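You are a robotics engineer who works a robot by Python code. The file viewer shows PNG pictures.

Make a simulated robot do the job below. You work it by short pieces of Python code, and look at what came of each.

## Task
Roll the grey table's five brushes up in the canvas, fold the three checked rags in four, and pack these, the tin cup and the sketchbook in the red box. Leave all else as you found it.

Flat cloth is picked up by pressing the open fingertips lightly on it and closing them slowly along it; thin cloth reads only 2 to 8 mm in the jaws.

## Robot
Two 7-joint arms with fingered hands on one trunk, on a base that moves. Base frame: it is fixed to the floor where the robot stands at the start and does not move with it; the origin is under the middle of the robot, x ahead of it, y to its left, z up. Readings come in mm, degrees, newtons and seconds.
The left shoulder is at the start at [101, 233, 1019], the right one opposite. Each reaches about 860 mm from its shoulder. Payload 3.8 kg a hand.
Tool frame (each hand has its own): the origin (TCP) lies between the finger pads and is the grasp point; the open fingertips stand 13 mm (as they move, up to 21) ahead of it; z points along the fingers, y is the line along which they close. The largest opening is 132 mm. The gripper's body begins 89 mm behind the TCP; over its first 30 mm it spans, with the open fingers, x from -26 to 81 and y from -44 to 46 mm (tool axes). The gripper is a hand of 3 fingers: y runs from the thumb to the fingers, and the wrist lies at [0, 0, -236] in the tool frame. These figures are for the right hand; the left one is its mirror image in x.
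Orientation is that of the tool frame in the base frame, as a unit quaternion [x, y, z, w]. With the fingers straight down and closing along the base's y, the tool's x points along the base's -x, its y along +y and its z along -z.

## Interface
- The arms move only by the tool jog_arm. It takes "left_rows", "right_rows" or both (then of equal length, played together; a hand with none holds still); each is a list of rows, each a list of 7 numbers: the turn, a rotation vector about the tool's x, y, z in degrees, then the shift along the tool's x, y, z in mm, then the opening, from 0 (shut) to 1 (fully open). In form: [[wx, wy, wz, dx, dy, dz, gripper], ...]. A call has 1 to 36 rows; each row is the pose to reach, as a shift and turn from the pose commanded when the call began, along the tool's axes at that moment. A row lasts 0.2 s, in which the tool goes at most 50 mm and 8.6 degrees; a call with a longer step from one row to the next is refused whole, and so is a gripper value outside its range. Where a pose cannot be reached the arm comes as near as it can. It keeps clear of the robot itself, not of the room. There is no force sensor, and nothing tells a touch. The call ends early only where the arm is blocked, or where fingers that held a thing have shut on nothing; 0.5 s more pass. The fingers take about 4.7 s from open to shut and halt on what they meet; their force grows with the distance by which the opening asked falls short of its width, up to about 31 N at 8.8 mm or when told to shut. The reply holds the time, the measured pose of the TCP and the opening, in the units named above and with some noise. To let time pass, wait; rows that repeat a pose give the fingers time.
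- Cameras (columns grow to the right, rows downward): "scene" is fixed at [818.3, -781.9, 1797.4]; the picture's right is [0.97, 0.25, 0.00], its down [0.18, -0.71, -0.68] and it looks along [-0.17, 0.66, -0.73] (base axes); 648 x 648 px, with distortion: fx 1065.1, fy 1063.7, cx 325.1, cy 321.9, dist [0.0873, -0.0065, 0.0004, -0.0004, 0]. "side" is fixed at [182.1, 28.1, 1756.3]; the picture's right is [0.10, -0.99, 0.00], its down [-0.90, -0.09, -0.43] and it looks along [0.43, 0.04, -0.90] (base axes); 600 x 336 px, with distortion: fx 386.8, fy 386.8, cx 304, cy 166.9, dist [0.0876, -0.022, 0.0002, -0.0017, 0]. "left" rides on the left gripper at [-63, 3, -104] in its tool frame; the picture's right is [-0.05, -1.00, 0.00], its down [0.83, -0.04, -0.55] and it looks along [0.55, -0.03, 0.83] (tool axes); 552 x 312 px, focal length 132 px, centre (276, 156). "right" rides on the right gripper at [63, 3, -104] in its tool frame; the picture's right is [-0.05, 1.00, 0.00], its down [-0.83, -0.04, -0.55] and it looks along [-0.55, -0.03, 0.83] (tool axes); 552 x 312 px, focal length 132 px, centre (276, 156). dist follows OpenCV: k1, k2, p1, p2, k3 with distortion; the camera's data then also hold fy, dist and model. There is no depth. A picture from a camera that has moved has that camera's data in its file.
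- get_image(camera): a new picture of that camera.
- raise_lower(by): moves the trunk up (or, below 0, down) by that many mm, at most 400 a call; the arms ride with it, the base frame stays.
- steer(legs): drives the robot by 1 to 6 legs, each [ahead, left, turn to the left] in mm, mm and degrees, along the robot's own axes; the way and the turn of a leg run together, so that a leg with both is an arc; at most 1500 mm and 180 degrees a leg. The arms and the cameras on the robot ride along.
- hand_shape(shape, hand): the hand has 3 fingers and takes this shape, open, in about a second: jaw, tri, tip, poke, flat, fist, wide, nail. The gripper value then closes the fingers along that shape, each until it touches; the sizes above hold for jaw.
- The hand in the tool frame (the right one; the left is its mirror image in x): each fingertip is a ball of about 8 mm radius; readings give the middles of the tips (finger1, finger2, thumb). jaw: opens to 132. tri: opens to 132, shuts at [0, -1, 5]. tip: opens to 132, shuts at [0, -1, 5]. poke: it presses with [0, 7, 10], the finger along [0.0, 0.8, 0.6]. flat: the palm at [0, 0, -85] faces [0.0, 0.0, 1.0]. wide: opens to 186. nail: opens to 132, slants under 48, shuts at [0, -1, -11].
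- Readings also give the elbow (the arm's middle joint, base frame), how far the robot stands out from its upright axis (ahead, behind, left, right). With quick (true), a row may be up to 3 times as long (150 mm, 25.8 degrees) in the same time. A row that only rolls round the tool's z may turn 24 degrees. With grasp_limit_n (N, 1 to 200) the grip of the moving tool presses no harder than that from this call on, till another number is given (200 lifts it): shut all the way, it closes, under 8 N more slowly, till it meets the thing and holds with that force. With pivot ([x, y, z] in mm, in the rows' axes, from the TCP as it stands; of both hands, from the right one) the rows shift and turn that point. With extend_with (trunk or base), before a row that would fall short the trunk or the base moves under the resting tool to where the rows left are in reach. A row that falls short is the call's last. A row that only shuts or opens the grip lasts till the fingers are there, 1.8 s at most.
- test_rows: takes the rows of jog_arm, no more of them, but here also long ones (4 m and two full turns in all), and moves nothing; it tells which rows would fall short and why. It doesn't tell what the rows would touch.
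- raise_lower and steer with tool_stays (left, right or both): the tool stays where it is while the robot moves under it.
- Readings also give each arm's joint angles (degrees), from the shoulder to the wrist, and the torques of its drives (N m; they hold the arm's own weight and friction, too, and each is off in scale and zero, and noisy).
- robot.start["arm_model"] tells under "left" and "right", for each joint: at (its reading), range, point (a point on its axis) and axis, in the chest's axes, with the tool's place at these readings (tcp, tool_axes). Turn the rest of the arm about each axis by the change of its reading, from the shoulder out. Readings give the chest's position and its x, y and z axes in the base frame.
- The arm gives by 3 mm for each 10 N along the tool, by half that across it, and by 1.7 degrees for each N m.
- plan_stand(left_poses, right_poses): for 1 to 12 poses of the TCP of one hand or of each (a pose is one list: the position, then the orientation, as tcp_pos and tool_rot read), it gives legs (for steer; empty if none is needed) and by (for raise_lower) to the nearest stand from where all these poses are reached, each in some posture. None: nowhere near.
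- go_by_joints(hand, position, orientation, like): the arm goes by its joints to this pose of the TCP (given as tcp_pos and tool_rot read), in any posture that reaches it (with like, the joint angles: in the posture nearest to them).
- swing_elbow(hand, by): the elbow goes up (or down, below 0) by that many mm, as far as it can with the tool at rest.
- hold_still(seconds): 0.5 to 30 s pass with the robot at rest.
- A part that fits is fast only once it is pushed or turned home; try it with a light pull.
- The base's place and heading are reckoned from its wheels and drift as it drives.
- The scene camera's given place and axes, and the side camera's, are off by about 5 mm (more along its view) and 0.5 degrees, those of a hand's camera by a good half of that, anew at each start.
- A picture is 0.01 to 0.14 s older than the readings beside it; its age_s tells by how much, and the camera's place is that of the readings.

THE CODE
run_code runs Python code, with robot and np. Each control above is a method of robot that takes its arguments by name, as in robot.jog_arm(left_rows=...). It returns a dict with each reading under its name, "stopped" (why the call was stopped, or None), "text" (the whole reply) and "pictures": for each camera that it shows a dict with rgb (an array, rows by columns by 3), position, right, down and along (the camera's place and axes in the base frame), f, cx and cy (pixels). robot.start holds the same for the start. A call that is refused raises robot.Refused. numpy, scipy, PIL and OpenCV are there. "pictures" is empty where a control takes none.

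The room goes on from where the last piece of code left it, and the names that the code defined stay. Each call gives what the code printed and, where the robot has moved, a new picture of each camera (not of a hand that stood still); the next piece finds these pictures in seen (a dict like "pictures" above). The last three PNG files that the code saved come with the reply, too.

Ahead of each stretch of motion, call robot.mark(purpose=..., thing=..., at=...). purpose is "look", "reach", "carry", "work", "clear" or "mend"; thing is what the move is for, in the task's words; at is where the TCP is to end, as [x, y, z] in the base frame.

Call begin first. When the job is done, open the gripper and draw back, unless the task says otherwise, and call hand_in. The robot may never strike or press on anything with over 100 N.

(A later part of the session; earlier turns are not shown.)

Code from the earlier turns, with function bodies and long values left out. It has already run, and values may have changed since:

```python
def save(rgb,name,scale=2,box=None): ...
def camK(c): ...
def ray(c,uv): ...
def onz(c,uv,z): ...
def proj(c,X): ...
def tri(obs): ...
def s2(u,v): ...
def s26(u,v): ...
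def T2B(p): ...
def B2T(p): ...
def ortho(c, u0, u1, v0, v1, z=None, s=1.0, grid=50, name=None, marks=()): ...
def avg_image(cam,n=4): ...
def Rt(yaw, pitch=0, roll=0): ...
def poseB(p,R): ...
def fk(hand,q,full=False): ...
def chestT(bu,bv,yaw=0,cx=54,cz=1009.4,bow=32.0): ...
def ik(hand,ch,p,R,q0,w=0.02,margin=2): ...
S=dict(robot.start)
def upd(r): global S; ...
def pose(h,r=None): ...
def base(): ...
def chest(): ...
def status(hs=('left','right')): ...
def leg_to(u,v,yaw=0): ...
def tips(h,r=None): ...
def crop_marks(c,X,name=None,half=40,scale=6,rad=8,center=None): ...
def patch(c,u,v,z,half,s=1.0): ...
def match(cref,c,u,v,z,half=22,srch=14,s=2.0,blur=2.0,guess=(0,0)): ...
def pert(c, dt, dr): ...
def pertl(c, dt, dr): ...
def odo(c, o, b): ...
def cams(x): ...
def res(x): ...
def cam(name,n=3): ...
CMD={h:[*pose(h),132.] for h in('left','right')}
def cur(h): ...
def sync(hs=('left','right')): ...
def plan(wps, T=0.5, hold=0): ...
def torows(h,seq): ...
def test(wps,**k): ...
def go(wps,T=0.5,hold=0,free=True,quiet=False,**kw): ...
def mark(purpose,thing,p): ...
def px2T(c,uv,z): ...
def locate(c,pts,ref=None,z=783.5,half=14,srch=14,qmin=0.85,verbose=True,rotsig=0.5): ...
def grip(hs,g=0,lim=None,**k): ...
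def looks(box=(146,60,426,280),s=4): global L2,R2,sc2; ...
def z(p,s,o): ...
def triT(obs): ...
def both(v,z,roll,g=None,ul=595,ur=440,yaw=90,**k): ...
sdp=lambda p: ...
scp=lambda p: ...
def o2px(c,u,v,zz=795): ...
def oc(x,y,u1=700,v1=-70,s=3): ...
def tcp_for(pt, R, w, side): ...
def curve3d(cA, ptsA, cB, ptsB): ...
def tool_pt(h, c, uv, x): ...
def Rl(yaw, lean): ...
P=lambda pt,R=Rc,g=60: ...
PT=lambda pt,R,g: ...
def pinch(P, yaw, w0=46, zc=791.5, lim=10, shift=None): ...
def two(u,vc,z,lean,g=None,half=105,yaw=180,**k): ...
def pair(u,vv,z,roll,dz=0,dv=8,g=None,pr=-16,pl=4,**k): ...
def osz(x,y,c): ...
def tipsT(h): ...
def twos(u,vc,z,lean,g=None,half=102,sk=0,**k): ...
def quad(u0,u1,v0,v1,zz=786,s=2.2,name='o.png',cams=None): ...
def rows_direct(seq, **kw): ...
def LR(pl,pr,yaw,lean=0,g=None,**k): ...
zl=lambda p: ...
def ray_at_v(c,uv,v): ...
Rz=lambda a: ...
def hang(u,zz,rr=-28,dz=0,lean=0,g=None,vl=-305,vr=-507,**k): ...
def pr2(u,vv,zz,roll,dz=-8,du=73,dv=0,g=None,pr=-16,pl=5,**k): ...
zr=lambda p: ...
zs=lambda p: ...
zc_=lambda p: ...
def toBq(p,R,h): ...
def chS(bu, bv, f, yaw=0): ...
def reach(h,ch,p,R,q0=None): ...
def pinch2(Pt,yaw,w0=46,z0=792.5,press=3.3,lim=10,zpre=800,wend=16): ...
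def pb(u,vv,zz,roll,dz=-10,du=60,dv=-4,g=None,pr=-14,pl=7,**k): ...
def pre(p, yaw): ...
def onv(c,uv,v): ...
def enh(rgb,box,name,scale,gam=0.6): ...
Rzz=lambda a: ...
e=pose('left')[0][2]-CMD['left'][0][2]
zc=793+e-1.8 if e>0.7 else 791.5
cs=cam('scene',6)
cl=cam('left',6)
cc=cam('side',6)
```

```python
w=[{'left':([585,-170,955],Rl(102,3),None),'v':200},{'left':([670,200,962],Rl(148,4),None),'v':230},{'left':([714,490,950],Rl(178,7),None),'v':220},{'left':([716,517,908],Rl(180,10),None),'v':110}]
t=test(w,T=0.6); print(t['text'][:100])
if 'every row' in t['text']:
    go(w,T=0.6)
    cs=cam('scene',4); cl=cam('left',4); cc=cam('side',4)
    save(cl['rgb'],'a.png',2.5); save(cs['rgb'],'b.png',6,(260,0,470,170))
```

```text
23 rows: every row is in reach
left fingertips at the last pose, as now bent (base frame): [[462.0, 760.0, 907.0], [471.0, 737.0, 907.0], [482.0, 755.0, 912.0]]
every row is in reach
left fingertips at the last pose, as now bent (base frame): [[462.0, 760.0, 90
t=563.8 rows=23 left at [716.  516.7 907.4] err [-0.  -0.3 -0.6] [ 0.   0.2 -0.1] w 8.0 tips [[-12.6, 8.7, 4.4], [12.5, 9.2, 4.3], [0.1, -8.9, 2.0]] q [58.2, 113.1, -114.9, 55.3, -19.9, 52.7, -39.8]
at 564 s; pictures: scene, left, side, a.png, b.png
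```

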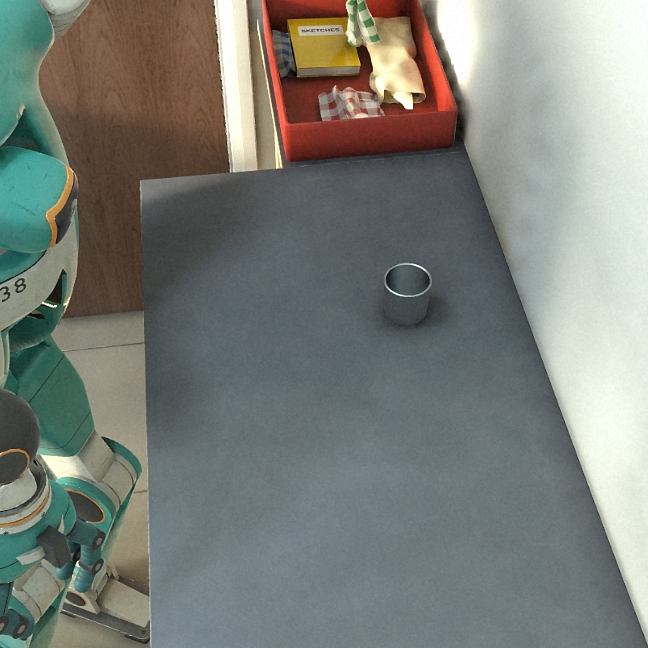

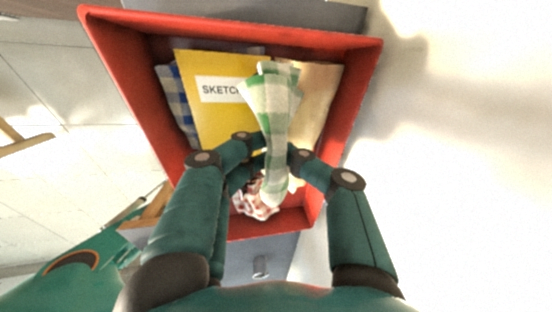

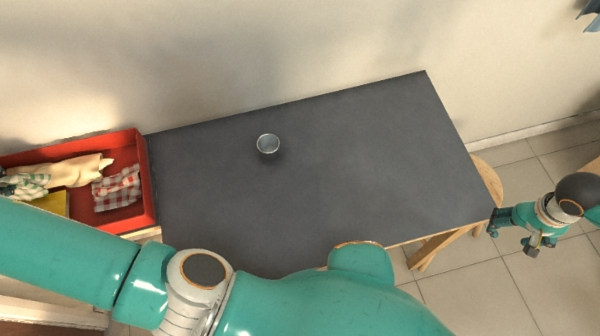

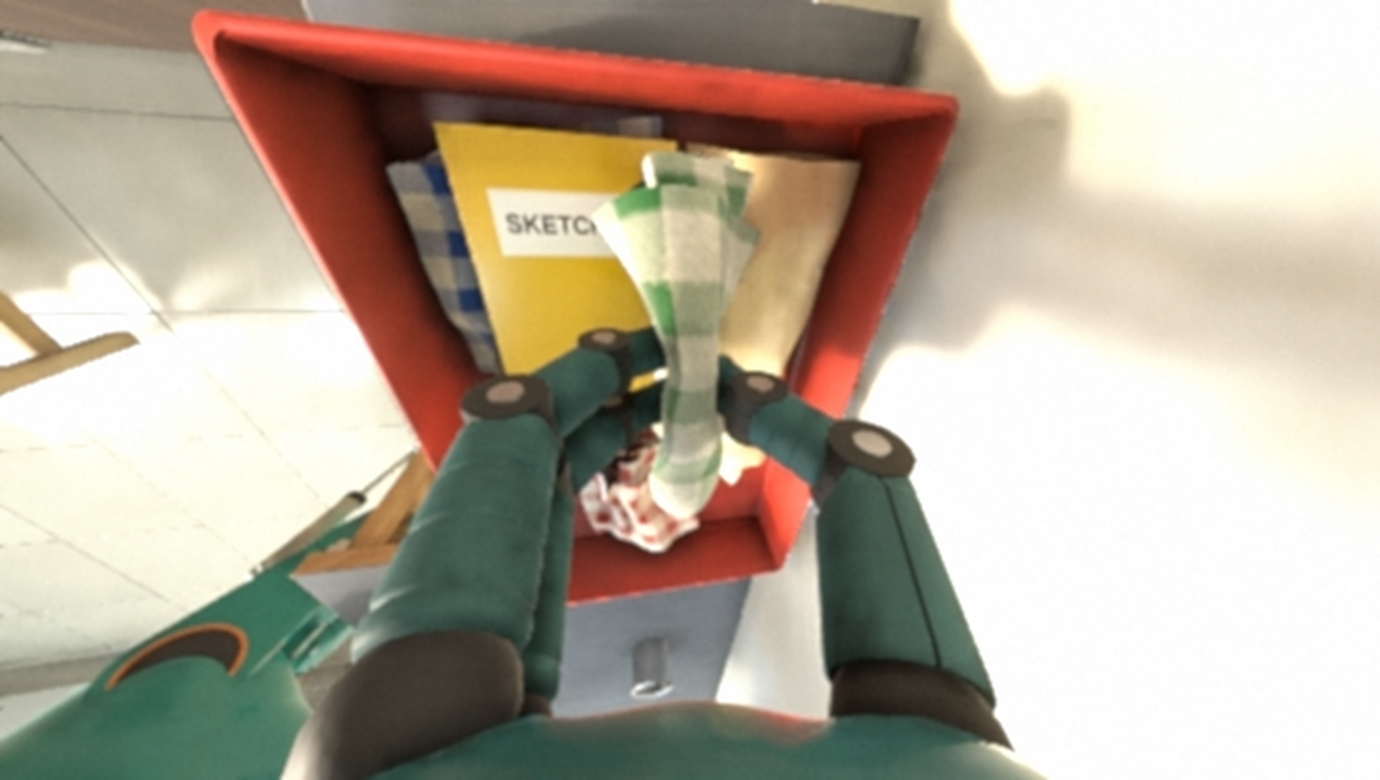

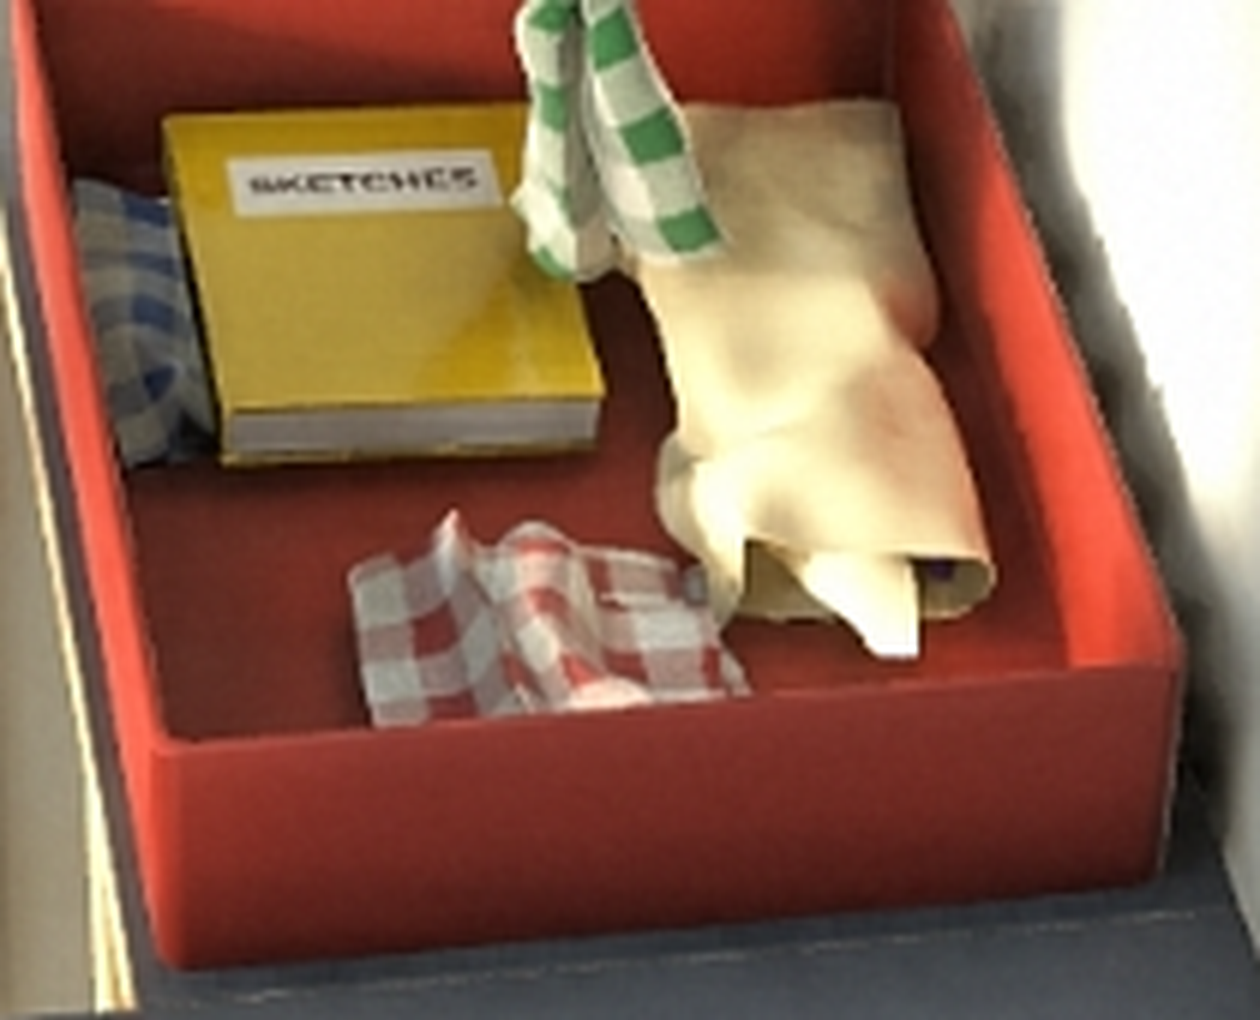

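```python
w=[{'left':([722,517,899],Rl(180,14),None),'v':45},{'left':([692,517,886],Rl(180,17),None),'v':65},{'left':([672,517,866],Rl(180,17),None),'v':70},{'left':([656,517,842],Rl(180,14),None),'v':70},{'left':([653,517,832],Rl(180,11),None),'v':40}]
t=test(w,T=0.3); print(t['text'][:100])
if 'every row' in t['text']:
    go(w,T=0.3,free=False)
    cs=cam('scene',6); cl=cam('left',6); cc=cam('side',4)
    save(cl['rgb'],'a.png',4,(130,20,450,250)); save(cs['rgb'],'b.png',9,(262,0,402,100))
```

```text
11 rows: every row is in reach
left fingertips at the last pose, as now bent (base frame): [[404.0, 736.0, 831.0], [413.0, 714.0, 831.0], [424.0, 731.0, 836.0]]
every row is in reach
left fingertips at the last pose, as now bent (base frame): [[404.0, 736.0, 83
t=566.4 rows=11 left at [652.2 516.6 830.7] err [-0.8 -0.4 -1.3] [-0.2 -0.   0.1] w 7.8 tips [[-12.6, 8.7, 4.4], [12.5, 9.2, 4.3], [0.1, -8.9, 2.0]] q [54.3, 113.2, -126.6, 69.4, 1.4, 35.9, -57.0]
at 566 s; pictures: scene, left, side, a.png, b.png
```

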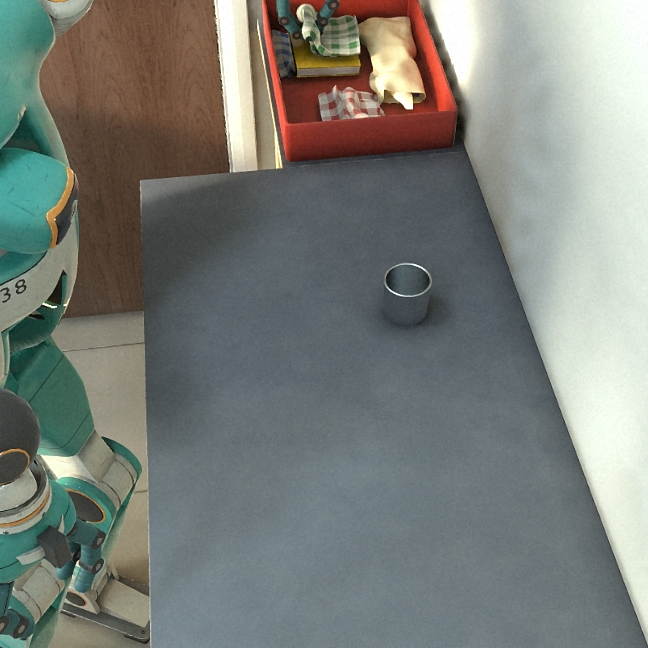

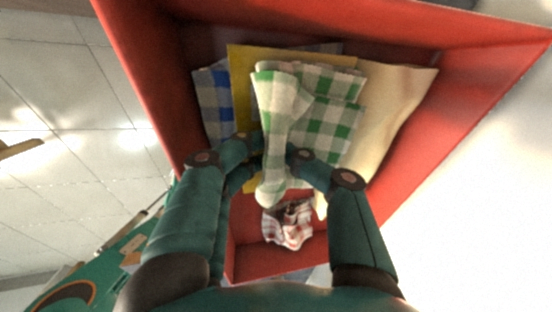

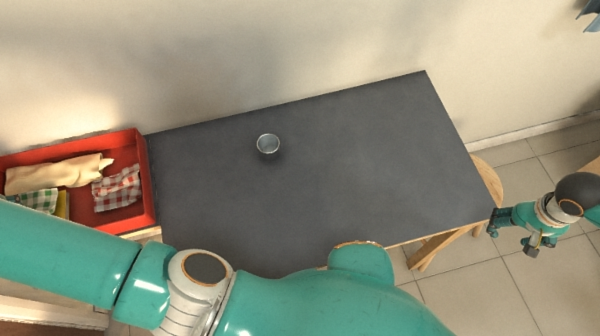

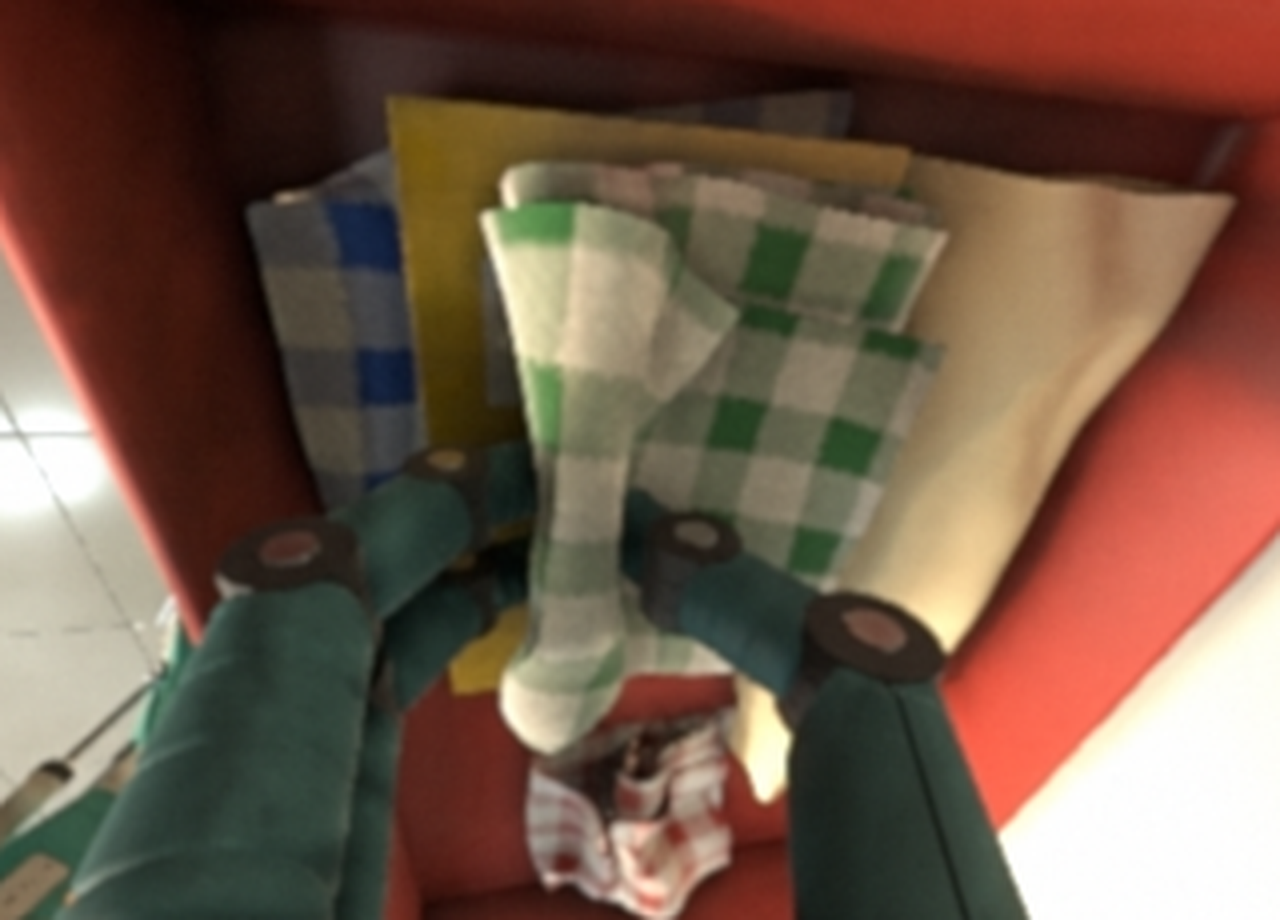

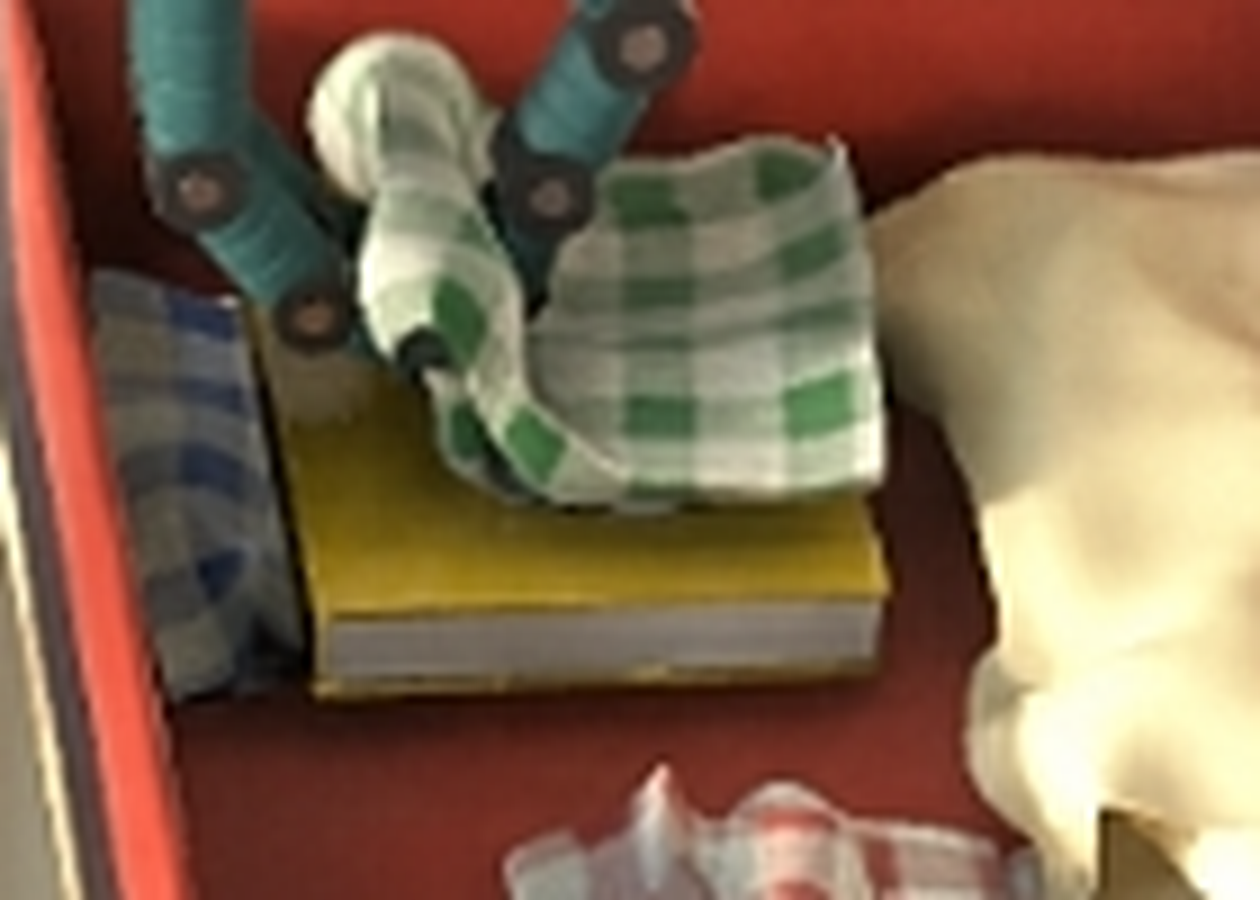

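```python
mark('clear','green rag',[640,517,900])
CMD['left'][2]=S['left_grip_width']
go([{'left':([645,517,834],Rl(180,1),24),'gv':24},{'left':([633,517,841],Rl(180,-12),44),'gv':24}],T=0.1,free=False)
cs=cam('scene',6); cl=cam('left',6)
save(cl['rgb'],'a.png',4,(130,20,450,250)); save(cs['rgb'],'b.png',9,(262,0,402,100))
```

```text
t=568.5 rows=8 left at [632.6 516.5 839.8] err [-0.4 -0.5 -1.2] [-0.1 -0.2  0.1] w 44.3 tips [[-12.9, 30.6, 4.8], [11.5, 30.2, 5.4], [-0.2, -30.8, 4.5]] q [53.4, 102.6, -124.5, 49.4, -18.5, 63.6, -39.0]
at 568 s; pictures: scene, left, side, a.png, b.png
```

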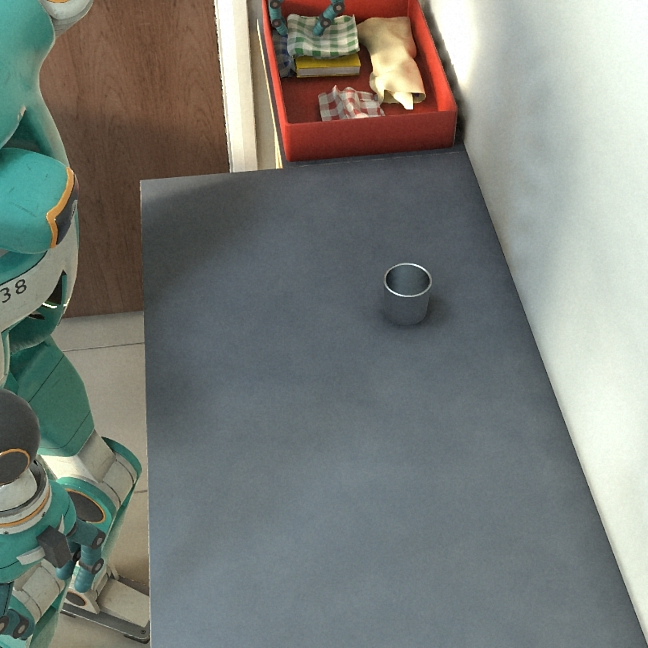

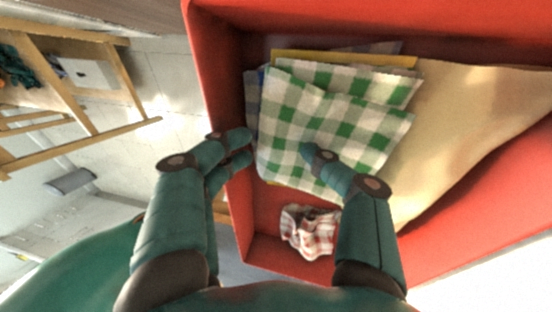

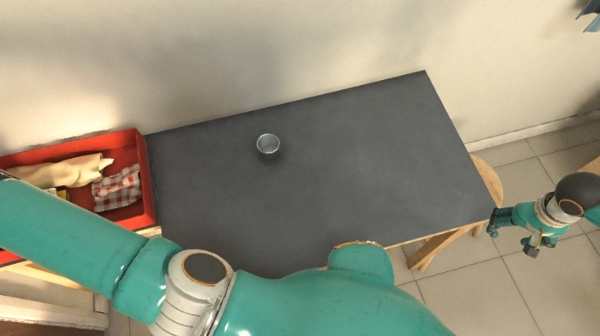

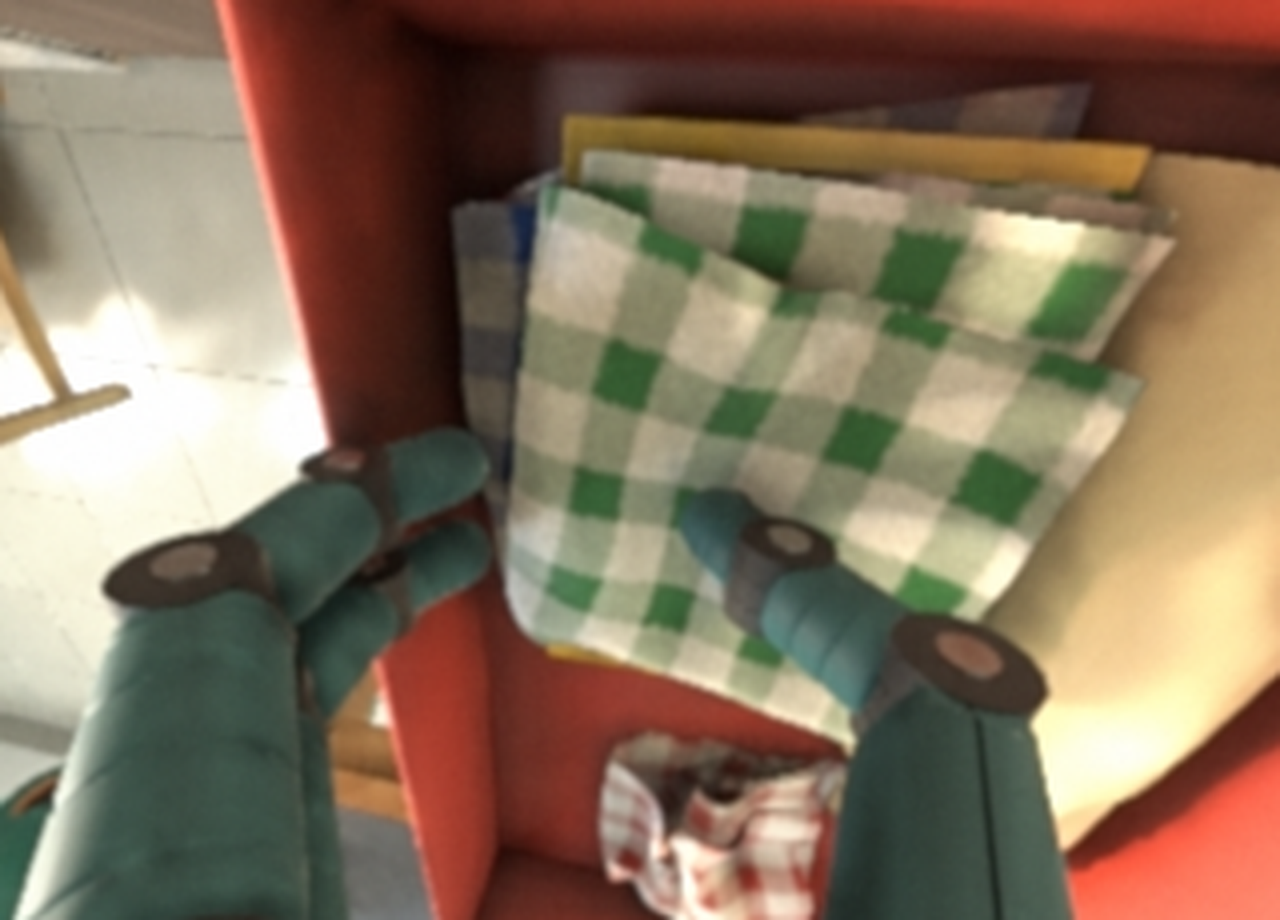

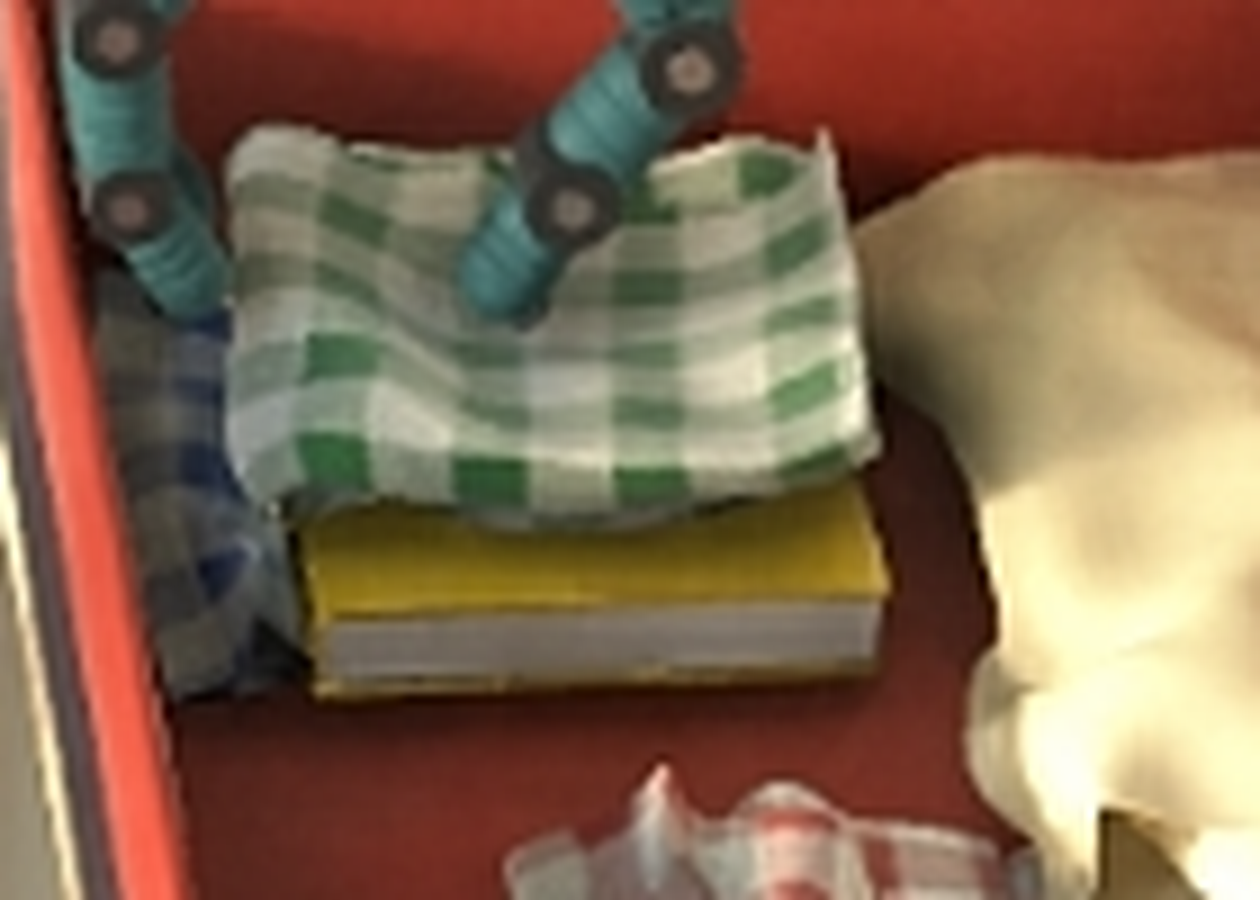

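```python
CMD['left'][2]=S['left_grip_width']
w=[{'left':([634,517,862],Rl(180,-12),44),'v':80},{'left':([655,470,892],Rl(180,-6),42),'v':160},{'left':([708,310,885],Rl(182,-1.5),40),'v':200},{'left':([711,290,850],Rl(184,-1.5),40),'v':110}]
t=test(w,T=0.35); print(t['text'][:100])
if 'every row' in t['text']:
    mark('mend','red rag',[711,288,810])
    go(w,T=0.35)
    cs=cam('scene',6); cl=cam('left',8); cc=cam('side',8)
    enh(cl['rgb'],(170,20,390,220),'a.png',5.5,0.8); enh(cc['rgb'],(70,140,165,230),'c.png',11,0.8); save(cs['rgb'],'b.png',6,(260,0,470,170))
```

```text
11 rows: every row is in reach
left fingertips at the last pose, as now bent (base frame): [[522.0, 537.0, 851.0], [533.0, 515.0, 851.0], [583.0, 553.0, 850.0]]
every row is in reach
left fingertips at the last pose, as now bent (base frame): [[522.0, 537.0, 85
t=571.0 rows=11 left at [711.  289.5 849.5] err [-0.  -0.5 -0.5] [-0.1 -0.1  0.1] w 41.2 tips [[-12.1, 27.8, 5.4], [11.7, 27.9, 5.3], [0.6, -30.5, 4.4]] q [66.1, 110.9, -98.0, 90.6, -65.1, 52.6, 20.9]
at 571 s; pictures: scene, left, side, a.png, c.png, b.png
```

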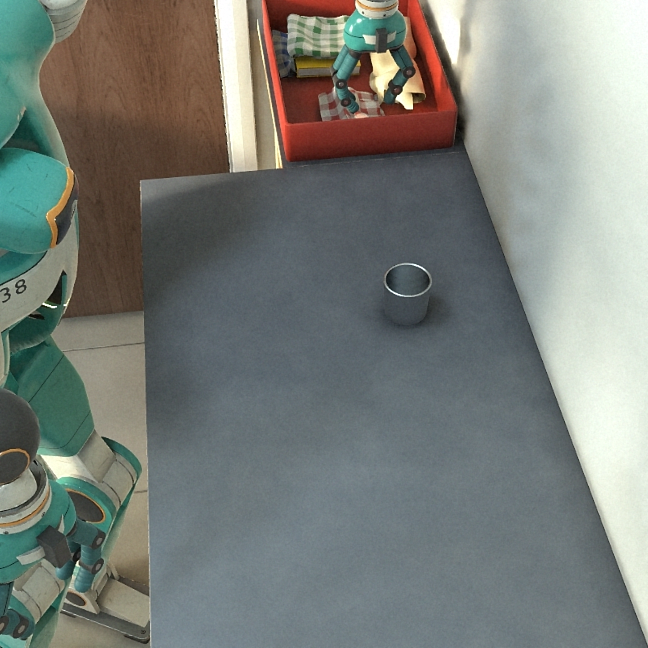

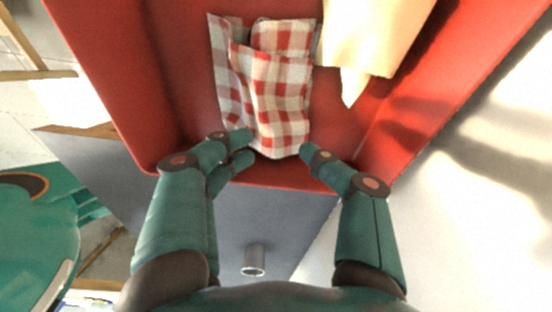

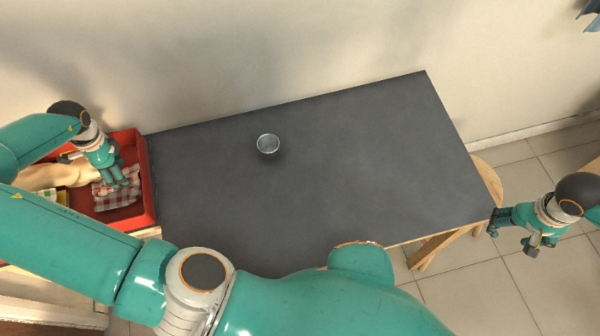

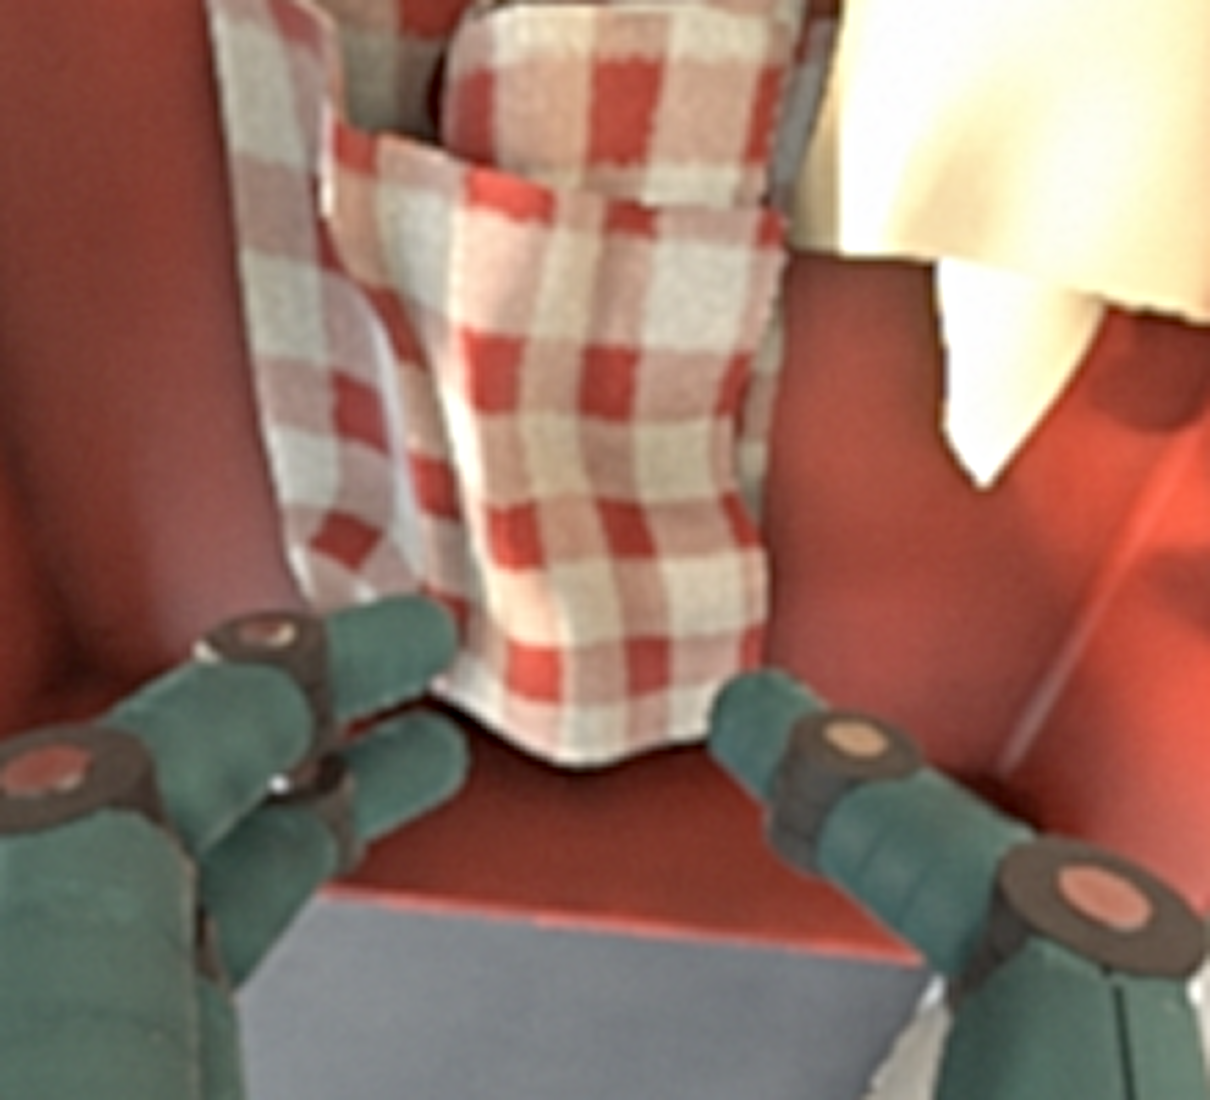

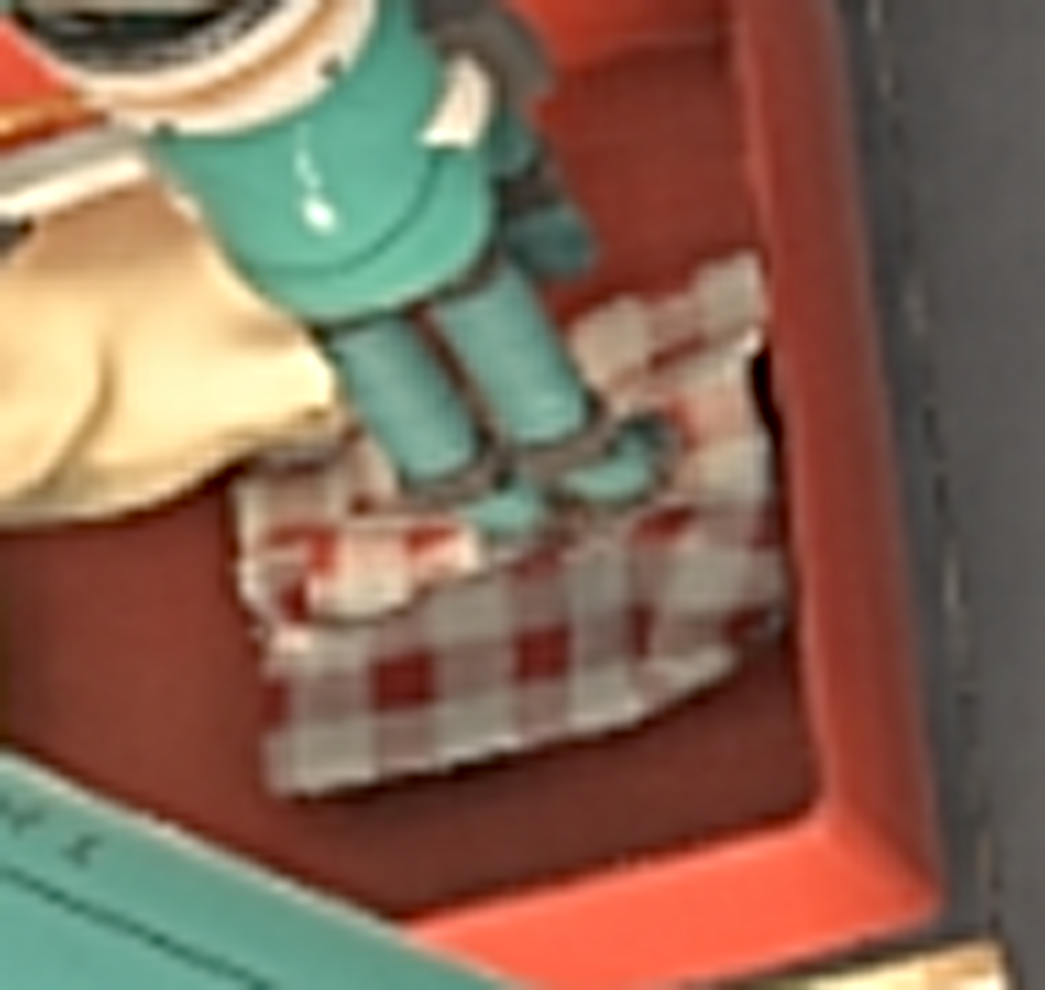

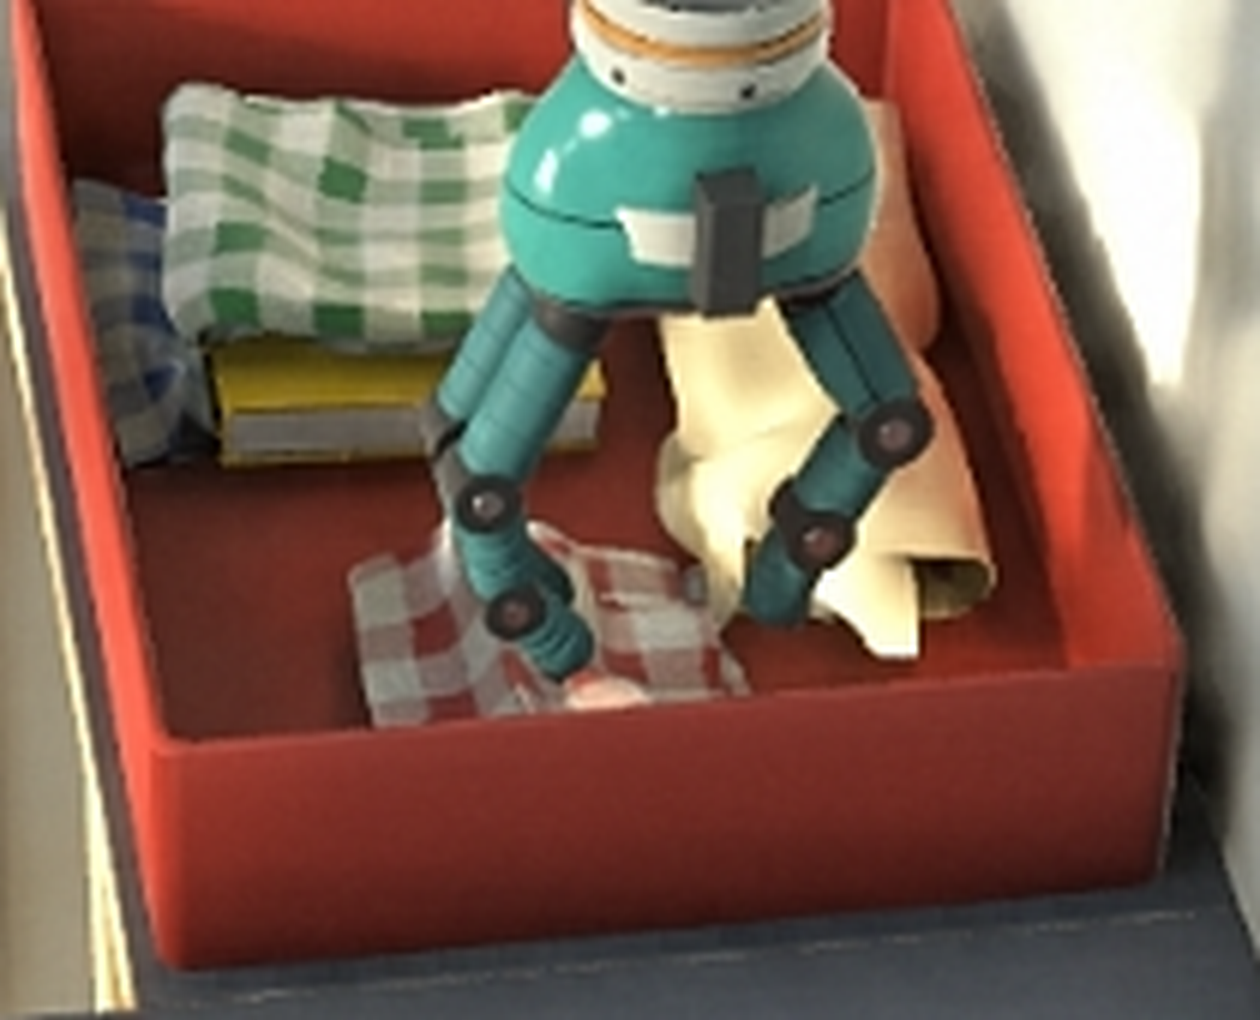

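```python
go([{'left':([710,286,830],Rl(188,-1.5),40),'v':70},{'left':([709,285,811],Rl(190,-2),38),'v':50},{'left':([709,285,811],Rl(190,-3),12),'gv':24}],T=0.15,free=False,grasp_limit_n=12)
grip('left',0,12)
go([{'left':([704,300,880],Rl(188,-2),None),'v':80}],T=0.3)
cs=cam('scene',6); cl=cam('left',8); cc=cam('side',8)
enh(cl['rgb'],(170,20,390,220),'a.png',5.5,0.8); enh(cc['rgb'],(70,140,165,230),'c.png',11,0.8); save(cs['rgb'],'b.png',8,(290,10,440,150))
```

```text
t=573.5 rows=10 left at [709.1 285.4 811.2] err [0.1 0.4 0.2] [-0.2  0.1 -0. ] w 12.3 tips [[-12.3, 10.5, 2.2], [11.3, 11.7, 2.6], [0.2, -7.8, 0.8]] q [62.7, 105.8, -99.5, 87.1, -62.4, 49.1, 25.1]
t=574.2 rows=1 left at [709.  285.3 811.2] err [-0.   0.3  0.2] [-0.2  0.1 -0. ] w 5.1 tips [[-12.3, 9.5, 5.4], [12.2, 9.9, 5.1], [0.3, -6.8, 2.2]] q [62.7, 105.8, -99.5, 87.2, -62.4, 49.1, 25.1]
t=575.9 rows=6 left at [704.2 300.  880.3] err [ 0.2 -0.   0.3] [-0.3  0.   0.1] w 4.2 tips [[-12.1, 7.4, 4.8], [12.2, 8.8, 4.7], [0.3, -6.8, 2.2]] q [65.4, 114.9, -94.5, 91.6, -63.9, 57.2, 22.7]
at 576 s; pictures: scene, left, side, a.png, c.png, b.png
```

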